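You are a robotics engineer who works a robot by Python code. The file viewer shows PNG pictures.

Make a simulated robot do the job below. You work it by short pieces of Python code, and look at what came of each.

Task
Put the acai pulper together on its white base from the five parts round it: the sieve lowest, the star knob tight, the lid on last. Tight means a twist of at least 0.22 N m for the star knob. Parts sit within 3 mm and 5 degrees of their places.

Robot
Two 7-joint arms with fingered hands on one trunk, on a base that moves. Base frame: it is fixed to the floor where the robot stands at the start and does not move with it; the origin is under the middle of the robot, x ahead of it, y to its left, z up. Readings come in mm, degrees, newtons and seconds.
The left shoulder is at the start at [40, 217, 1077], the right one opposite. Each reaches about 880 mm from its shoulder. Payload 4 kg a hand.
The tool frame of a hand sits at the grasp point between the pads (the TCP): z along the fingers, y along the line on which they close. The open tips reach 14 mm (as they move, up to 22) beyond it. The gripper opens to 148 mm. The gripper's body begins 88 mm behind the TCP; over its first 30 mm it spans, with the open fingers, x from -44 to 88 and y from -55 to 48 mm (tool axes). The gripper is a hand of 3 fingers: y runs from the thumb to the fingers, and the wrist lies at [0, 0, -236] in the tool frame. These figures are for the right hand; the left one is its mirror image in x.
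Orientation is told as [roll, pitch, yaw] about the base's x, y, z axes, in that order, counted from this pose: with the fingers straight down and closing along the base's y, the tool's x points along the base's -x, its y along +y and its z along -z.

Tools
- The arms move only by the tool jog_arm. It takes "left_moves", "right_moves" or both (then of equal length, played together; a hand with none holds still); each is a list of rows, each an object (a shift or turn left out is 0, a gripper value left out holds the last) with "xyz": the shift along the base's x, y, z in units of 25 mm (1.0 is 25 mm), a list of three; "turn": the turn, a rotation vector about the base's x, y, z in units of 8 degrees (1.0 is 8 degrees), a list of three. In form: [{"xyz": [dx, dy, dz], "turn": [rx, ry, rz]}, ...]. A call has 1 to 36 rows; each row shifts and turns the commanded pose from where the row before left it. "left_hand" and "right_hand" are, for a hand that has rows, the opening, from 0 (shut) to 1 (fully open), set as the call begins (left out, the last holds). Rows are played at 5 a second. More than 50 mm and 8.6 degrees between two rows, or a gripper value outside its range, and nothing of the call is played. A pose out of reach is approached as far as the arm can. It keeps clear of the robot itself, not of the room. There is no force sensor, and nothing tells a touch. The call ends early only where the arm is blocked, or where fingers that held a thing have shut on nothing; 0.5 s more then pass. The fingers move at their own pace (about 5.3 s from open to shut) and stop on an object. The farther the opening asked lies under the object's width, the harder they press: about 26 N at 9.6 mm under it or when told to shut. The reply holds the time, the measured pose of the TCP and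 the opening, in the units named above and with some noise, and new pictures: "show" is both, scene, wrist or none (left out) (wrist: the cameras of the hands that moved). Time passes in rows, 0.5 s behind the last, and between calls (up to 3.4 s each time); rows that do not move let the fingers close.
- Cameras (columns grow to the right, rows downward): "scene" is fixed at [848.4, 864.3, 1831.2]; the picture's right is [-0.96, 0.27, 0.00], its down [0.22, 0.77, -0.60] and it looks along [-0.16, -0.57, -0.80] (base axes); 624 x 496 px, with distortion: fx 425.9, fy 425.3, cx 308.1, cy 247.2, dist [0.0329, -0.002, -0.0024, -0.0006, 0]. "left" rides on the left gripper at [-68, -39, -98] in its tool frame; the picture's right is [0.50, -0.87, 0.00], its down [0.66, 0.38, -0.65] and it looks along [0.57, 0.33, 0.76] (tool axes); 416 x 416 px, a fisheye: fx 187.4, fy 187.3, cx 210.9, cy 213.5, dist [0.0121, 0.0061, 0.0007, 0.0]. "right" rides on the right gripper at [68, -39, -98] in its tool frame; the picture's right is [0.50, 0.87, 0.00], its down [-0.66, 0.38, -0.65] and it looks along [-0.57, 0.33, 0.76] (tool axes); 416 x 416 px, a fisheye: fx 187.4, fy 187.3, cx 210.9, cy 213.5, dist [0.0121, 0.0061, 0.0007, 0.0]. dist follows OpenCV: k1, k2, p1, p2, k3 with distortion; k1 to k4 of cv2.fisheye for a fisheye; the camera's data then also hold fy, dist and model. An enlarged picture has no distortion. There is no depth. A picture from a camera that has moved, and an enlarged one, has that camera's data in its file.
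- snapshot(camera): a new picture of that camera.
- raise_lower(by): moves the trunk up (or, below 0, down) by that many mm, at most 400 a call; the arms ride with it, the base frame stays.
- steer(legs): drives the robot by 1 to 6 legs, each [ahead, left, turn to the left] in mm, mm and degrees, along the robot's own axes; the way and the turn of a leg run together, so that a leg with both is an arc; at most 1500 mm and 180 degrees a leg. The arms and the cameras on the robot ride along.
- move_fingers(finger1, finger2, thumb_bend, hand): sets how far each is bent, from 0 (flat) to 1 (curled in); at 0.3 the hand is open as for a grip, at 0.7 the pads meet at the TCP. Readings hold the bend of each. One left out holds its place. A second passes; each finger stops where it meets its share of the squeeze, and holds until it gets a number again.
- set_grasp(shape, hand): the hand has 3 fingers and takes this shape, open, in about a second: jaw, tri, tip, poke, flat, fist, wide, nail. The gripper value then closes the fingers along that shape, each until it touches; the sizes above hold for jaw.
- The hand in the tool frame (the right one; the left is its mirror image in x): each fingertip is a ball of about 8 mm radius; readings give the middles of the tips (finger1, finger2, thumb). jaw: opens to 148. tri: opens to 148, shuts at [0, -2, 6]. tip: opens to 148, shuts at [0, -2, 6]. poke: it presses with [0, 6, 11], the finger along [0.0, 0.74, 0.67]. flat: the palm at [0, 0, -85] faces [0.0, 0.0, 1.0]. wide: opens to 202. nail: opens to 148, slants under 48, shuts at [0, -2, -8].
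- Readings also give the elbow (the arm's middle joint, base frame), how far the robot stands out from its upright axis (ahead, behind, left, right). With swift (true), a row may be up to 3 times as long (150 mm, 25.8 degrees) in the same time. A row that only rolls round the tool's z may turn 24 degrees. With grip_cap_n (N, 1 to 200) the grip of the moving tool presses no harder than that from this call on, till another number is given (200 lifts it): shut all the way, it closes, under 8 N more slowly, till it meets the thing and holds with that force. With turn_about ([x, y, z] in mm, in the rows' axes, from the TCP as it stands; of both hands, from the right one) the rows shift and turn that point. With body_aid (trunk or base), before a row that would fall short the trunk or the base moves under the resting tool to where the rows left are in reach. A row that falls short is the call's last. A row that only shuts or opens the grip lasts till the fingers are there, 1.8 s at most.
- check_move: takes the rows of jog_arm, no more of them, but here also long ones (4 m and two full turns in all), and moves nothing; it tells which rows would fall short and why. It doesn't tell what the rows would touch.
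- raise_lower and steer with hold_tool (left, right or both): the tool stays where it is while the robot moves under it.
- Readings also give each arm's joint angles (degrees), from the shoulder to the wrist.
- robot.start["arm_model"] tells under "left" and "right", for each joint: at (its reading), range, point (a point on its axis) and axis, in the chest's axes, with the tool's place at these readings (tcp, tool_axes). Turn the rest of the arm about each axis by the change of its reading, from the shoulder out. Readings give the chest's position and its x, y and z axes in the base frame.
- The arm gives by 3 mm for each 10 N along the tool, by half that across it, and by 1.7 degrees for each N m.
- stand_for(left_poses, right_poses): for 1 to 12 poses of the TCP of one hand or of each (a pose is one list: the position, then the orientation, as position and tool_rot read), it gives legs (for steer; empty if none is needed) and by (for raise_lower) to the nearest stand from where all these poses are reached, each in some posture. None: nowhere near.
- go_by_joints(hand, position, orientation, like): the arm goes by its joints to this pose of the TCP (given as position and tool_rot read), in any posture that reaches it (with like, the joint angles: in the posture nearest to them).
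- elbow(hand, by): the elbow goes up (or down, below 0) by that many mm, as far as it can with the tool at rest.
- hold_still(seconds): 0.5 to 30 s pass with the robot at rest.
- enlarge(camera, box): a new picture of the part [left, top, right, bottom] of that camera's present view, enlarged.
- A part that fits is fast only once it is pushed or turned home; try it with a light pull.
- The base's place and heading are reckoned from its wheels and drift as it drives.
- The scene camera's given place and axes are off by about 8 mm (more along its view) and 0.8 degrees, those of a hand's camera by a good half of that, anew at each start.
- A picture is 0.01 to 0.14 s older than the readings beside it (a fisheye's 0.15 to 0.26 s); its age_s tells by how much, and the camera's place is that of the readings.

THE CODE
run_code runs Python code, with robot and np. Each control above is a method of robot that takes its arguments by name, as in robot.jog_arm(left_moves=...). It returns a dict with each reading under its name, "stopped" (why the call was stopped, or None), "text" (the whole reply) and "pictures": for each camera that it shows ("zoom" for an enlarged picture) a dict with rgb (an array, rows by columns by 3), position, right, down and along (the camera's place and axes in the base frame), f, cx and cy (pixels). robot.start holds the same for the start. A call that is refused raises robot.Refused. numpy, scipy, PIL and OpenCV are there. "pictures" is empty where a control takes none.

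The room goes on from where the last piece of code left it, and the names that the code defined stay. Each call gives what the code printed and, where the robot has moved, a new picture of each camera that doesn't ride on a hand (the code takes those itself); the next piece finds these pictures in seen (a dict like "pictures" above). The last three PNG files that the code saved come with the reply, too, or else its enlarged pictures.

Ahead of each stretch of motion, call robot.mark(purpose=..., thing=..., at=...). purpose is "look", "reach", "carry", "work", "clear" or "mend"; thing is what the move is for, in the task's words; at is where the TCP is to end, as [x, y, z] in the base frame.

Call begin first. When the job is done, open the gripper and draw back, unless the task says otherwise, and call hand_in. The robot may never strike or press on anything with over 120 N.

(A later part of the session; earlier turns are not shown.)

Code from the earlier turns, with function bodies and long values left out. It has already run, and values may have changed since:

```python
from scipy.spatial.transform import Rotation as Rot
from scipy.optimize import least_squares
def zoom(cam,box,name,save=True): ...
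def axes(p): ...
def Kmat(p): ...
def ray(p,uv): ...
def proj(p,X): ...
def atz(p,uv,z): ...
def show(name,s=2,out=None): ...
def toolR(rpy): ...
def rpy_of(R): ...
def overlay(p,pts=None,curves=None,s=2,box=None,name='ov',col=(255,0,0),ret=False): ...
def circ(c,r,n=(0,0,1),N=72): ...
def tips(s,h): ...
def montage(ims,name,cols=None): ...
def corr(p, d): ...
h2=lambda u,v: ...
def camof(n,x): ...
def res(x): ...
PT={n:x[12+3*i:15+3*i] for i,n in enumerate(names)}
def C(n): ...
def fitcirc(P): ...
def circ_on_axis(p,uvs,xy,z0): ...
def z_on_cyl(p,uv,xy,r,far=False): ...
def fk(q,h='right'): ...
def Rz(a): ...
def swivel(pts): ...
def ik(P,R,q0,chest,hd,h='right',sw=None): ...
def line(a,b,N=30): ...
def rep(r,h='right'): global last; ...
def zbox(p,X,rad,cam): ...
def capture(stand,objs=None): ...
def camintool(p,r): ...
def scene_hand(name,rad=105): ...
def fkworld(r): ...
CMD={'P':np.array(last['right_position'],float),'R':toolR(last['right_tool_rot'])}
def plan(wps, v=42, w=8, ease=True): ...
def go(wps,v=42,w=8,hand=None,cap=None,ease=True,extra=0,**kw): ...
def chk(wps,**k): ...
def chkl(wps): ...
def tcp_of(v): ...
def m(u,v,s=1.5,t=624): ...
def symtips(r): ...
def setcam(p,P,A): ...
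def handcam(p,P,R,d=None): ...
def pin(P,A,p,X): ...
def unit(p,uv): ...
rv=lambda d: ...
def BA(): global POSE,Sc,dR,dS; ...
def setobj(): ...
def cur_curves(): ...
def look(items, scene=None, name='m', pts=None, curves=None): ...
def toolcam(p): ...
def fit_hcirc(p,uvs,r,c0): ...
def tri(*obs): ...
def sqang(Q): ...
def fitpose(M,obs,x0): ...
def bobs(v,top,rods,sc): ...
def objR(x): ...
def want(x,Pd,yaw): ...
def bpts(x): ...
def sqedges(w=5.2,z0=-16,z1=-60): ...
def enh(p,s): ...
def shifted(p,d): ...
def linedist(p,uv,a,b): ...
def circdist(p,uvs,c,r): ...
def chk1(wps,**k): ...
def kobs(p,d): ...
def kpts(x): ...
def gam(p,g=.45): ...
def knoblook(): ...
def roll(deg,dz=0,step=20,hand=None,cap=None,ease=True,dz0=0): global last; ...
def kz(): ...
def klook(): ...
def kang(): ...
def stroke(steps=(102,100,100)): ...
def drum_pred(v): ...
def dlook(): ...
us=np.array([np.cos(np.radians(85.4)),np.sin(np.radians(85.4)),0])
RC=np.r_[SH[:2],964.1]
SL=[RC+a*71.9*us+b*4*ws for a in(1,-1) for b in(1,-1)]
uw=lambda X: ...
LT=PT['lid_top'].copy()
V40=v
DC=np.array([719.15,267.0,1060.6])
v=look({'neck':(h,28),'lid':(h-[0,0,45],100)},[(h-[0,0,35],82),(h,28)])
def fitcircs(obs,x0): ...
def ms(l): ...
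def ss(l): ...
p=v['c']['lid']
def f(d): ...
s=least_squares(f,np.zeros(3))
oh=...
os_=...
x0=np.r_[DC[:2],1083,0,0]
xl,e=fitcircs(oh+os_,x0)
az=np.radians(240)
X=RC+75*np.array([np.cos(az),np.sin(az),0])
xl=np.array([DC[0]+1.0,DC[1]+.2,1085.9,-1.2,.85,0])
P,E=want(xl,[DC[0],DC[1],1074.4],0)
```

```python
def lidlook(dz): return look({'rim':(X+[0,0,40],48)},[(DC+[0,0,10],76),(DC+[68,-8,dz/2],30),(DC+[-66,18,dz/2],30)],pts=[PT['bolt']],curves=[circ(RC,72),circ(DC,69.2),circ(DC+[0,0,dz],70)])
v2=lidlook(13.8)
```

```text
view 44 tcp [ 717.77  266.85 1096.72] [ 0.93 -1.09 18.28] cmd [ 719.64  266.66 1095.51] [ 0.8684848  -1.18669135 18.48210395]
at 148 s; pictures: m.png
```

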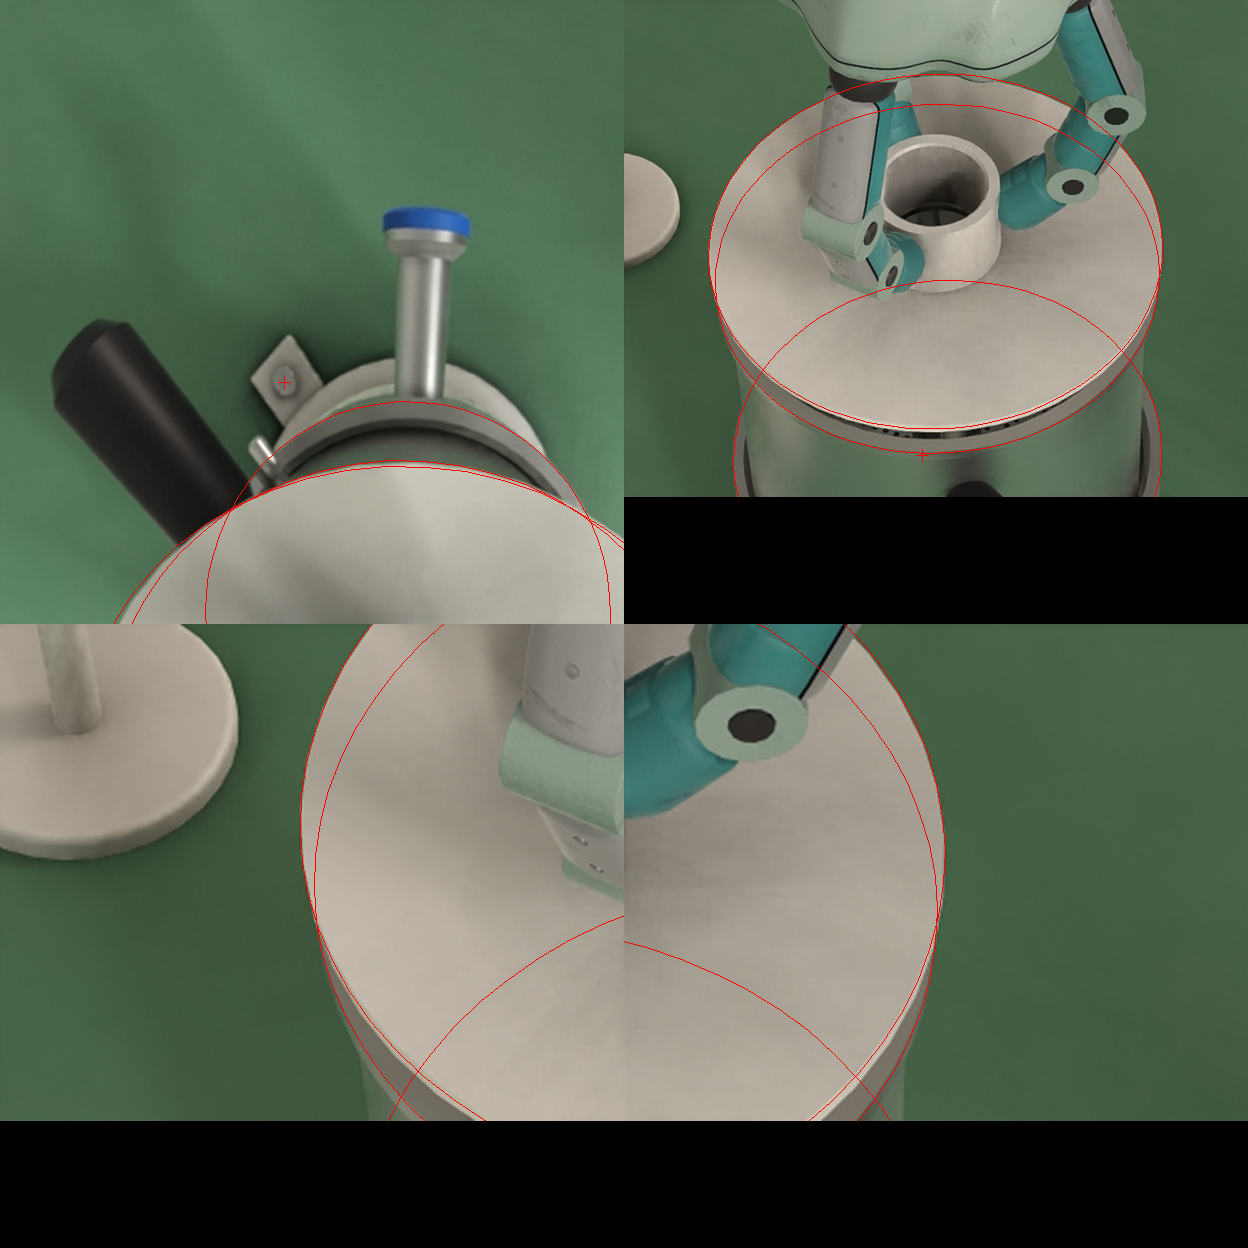

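```python
robot.mark(purpose='work',thing='lid',at=[719,267,1084])
c=CMD['P']+[0.2,0.2,0]
r=go([([c[0],c[1],c[2]-15.5],None)],v=2.6,ease=False)
```

```text
t 149.9 stopped None | P [716.9, 266.5, 1087.7] rot [0.8, -1.4, 18.1] open 38.1
   q [83.3, 82.1, -68.6, 135.2, -124.3, 123.9, 115.0] elbow [663.9, -8.3, 1264.6] tips [[19.5, 11.9, 3.9], [-21.5, 11.9, 5.1], [0.0, -23.8, 3.5]] [0.62, 0.61, 0.6] base [253.2, 410.3, 32.8] [257.9, 410.4, 1263.5]
   rows 6 meas-cmd [-2.9 -0.4  7.7] [ 0.   -0.22 -0.38]
at 150 s; pictures: scene
```

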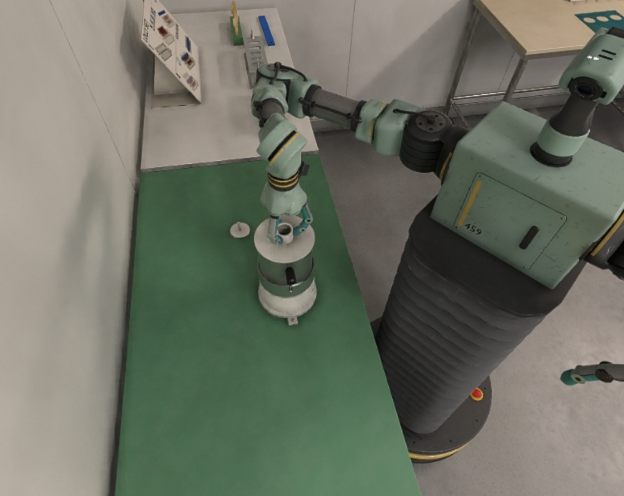

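```python
v2=lidlook(2.0)
v3=look({},[(DC+[15,67,0],26),(DC+[0,0,10],76)],name='m2')
```

```text
view 45 tcp [ 717.84  266.21 1087.56] [ 0.77 -1.32 18.11] cmd [ 719.84  266.86 1080.01] [ 0.8684848  -1.18669135 18.48210395]
view 46 tcp [ 717.84  266.21 1087.56] [ 0.77 -1.32 18.11] cmd [ 719.84  266.86 1080.01] [ 0.8684848  -1.18669135 18.48210395]
at 150 s; pictures: m.png, m2.png
```

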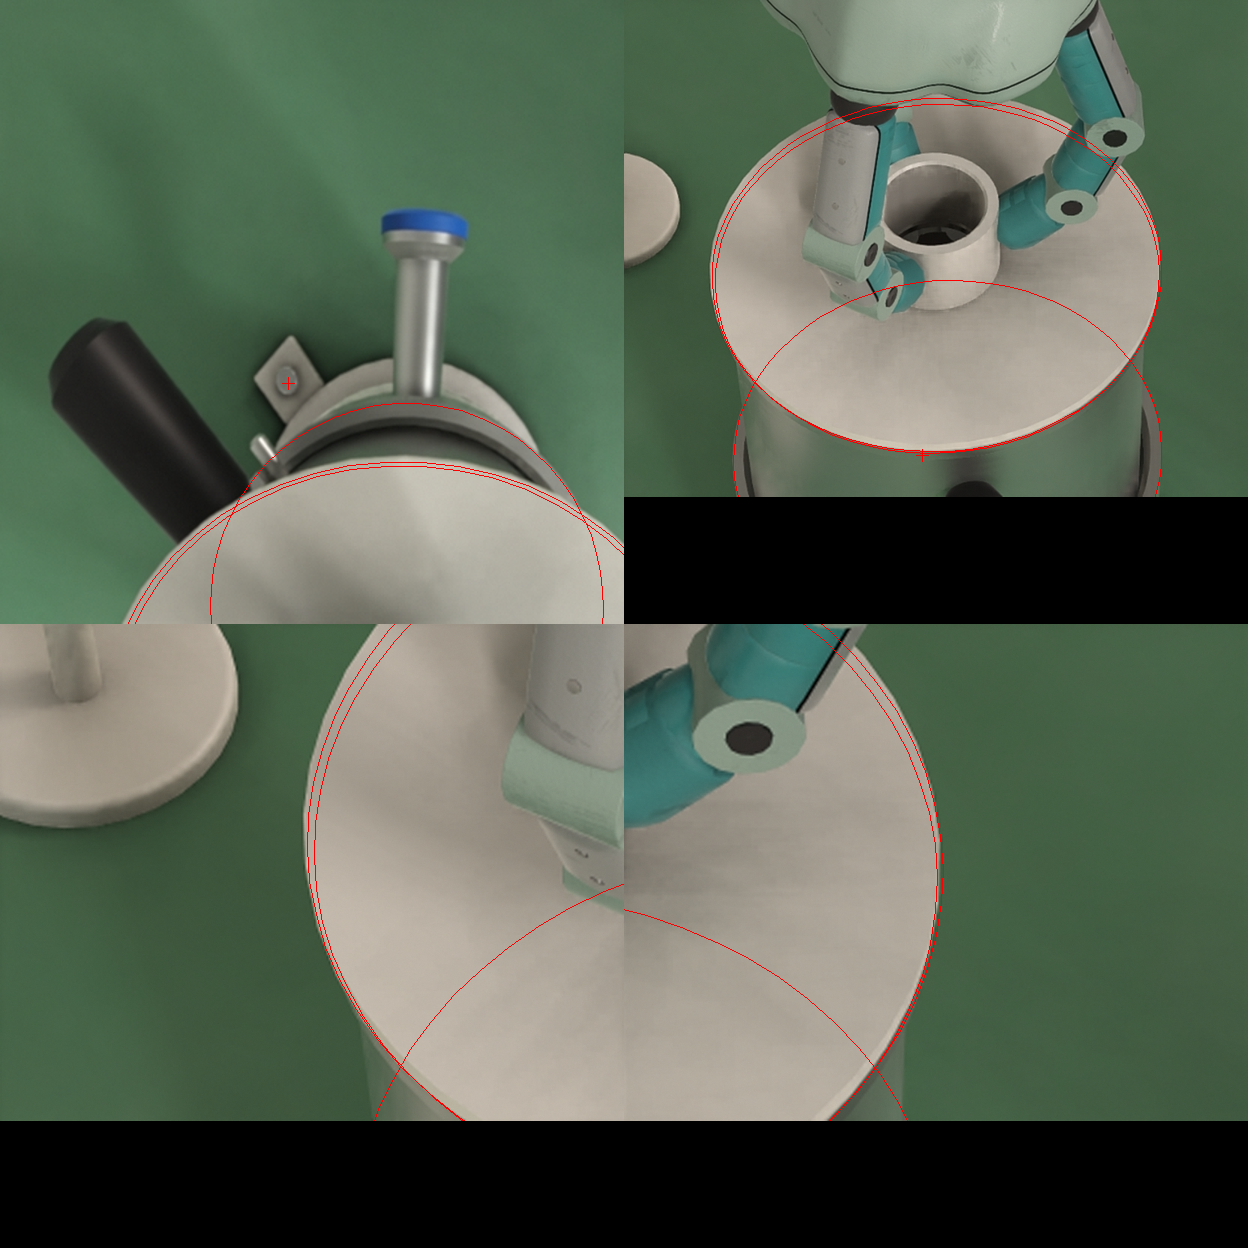

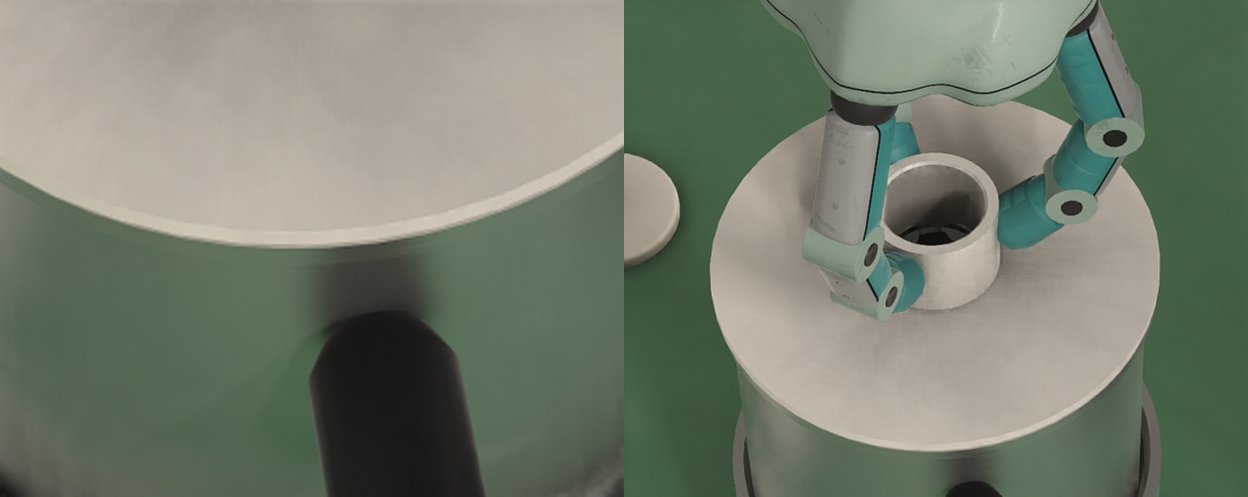

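```python
c=CMD['P'].copy()
robot.mark(purpose='clear',thing='lid',at=[720,110,1190])
r=rep(robot.jog_arm(right_moves=[{'xyz':[0,0,6/25]},{}],right_hand=62/148));CMD['P']=c+[0,0,6]
wps=[([c[0],c[1],1125],None),([720,225,1170],[0,0,18.5]),([720,110,1185],None)]
s_=chk1(wps,v=30);print(s_)
if not s_.startswith('every'): wps=[([c[0],c[1],1125],None),([720,255,1200],[0,0,18.5])];print(chk1(wps,v=30))
r=go(wps,v=30,hand=100/148)
```

```text
t 150.8 stopped None | P [717.5, 266.6, 1087.5] rot [0.9, -1.0, 18.2] open 54.4
   q [83.5, 82.2, -68.4, 135.3, -124.1, 124.3, 114.8] elbow [663.9, -8.3, 1264.6] tips [[29.0, 16.4, 5.4], [-29.7, 17.1, 5.7], [0.0, -33.7, 5.4]] [0.57, 0.56, 0.55] base [253.2, 410.4, 32.8] [258.5, 411.7, 1261.9]
every row is in reach
t 154.2 stopped None | P [718.8, 109.0, 1184.5] rot [0.0, 0.0, 18.3] open 99.1
   q [79.7, 102.7, -48.1, 121.6, -135.5, 154.3, 63.3] elbow [554.6, -83.0, 1294.6] tips [[50.0, 29.7, 6.3], [-50.6, 29.1, 5.6], [0.1, -58.1, 5.7]] [0.43, 0.43, 0.44] base [253.2, 410.4, 32.8] [259.2, 410.2, 1264.0]
   rows 9 meas-cmd [-1.2 -1.  -0.5] [ 0.   0.  -0.2]
at 154 s; pictures: scene
```

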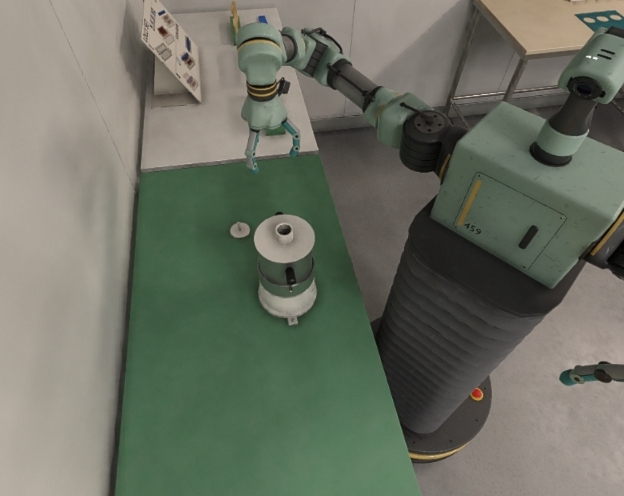

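```python
v3=look({},[(DC+[0,0,10],76),(DC-[0,0,90],140),(np.array([808.7,19,835]),45),(RC+75*us,28)],name='m2',curves=[circ(DC+[0,0,4],70),circ([808.7,19,828],30)])
overlay(v3['full'],s=2,name='ov')
```

```text
view 47 tcp [ 718.38  108.99 1185.15] [ 0.05  0.02 18.28] cmd [ 720.  110. 1185.] [ 0.   0.  18.5]
at 154 s; pictures: m2.png, ov.png
```

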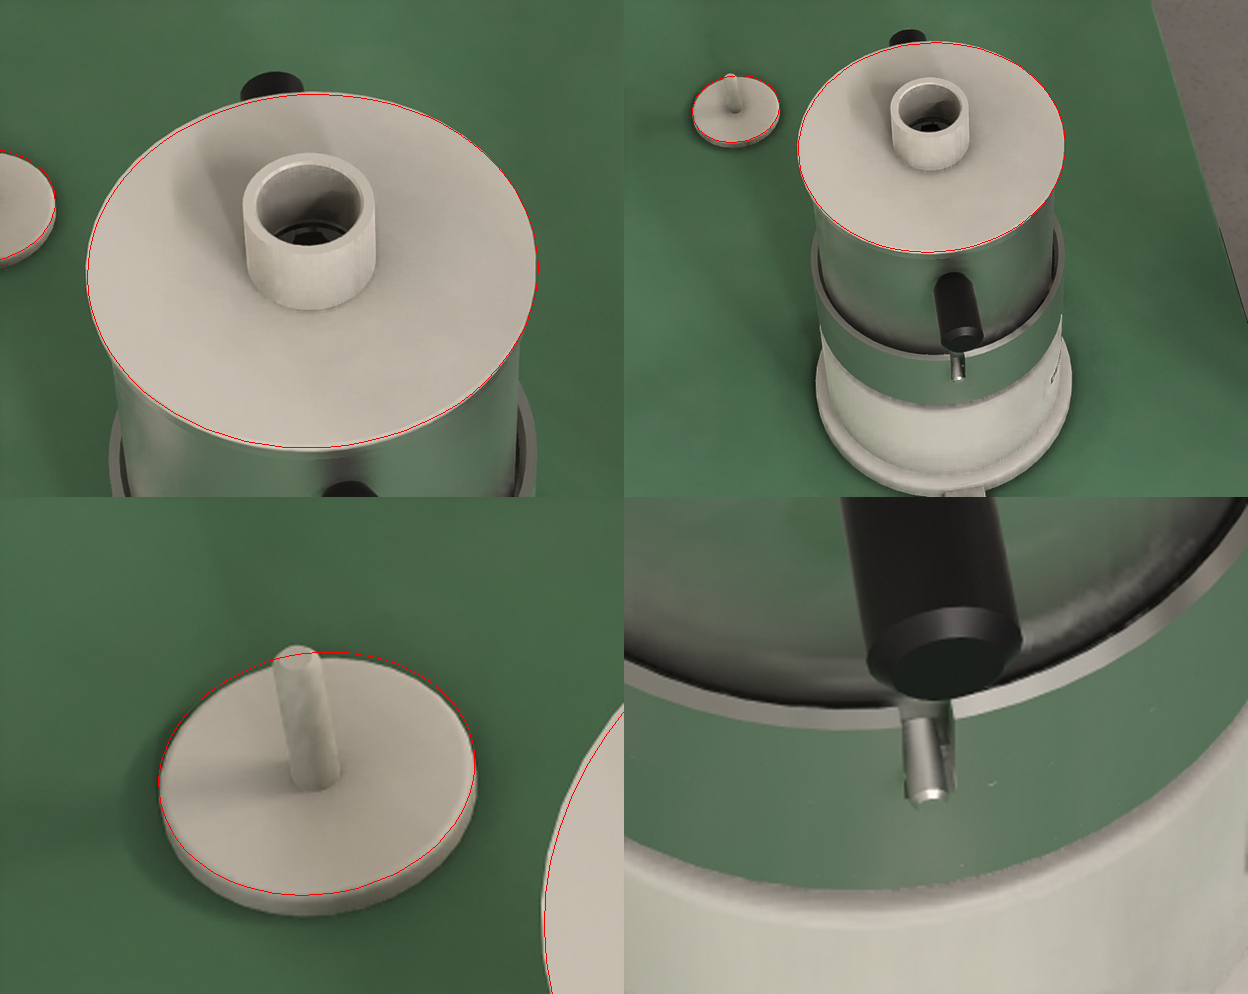

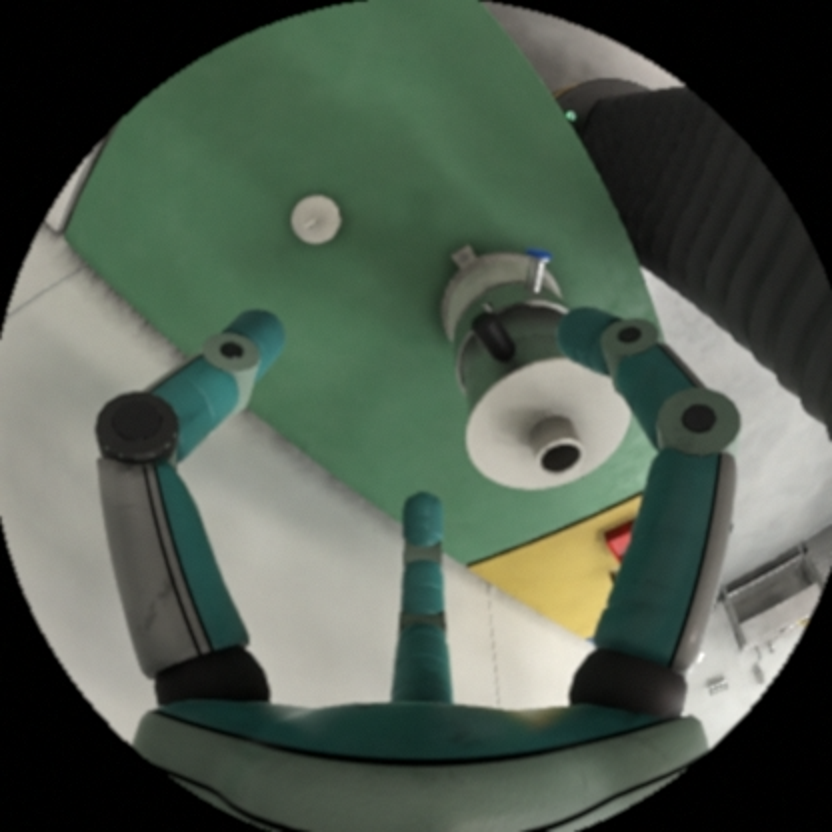

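Request:
hand_in()

```text
Handed in.
```

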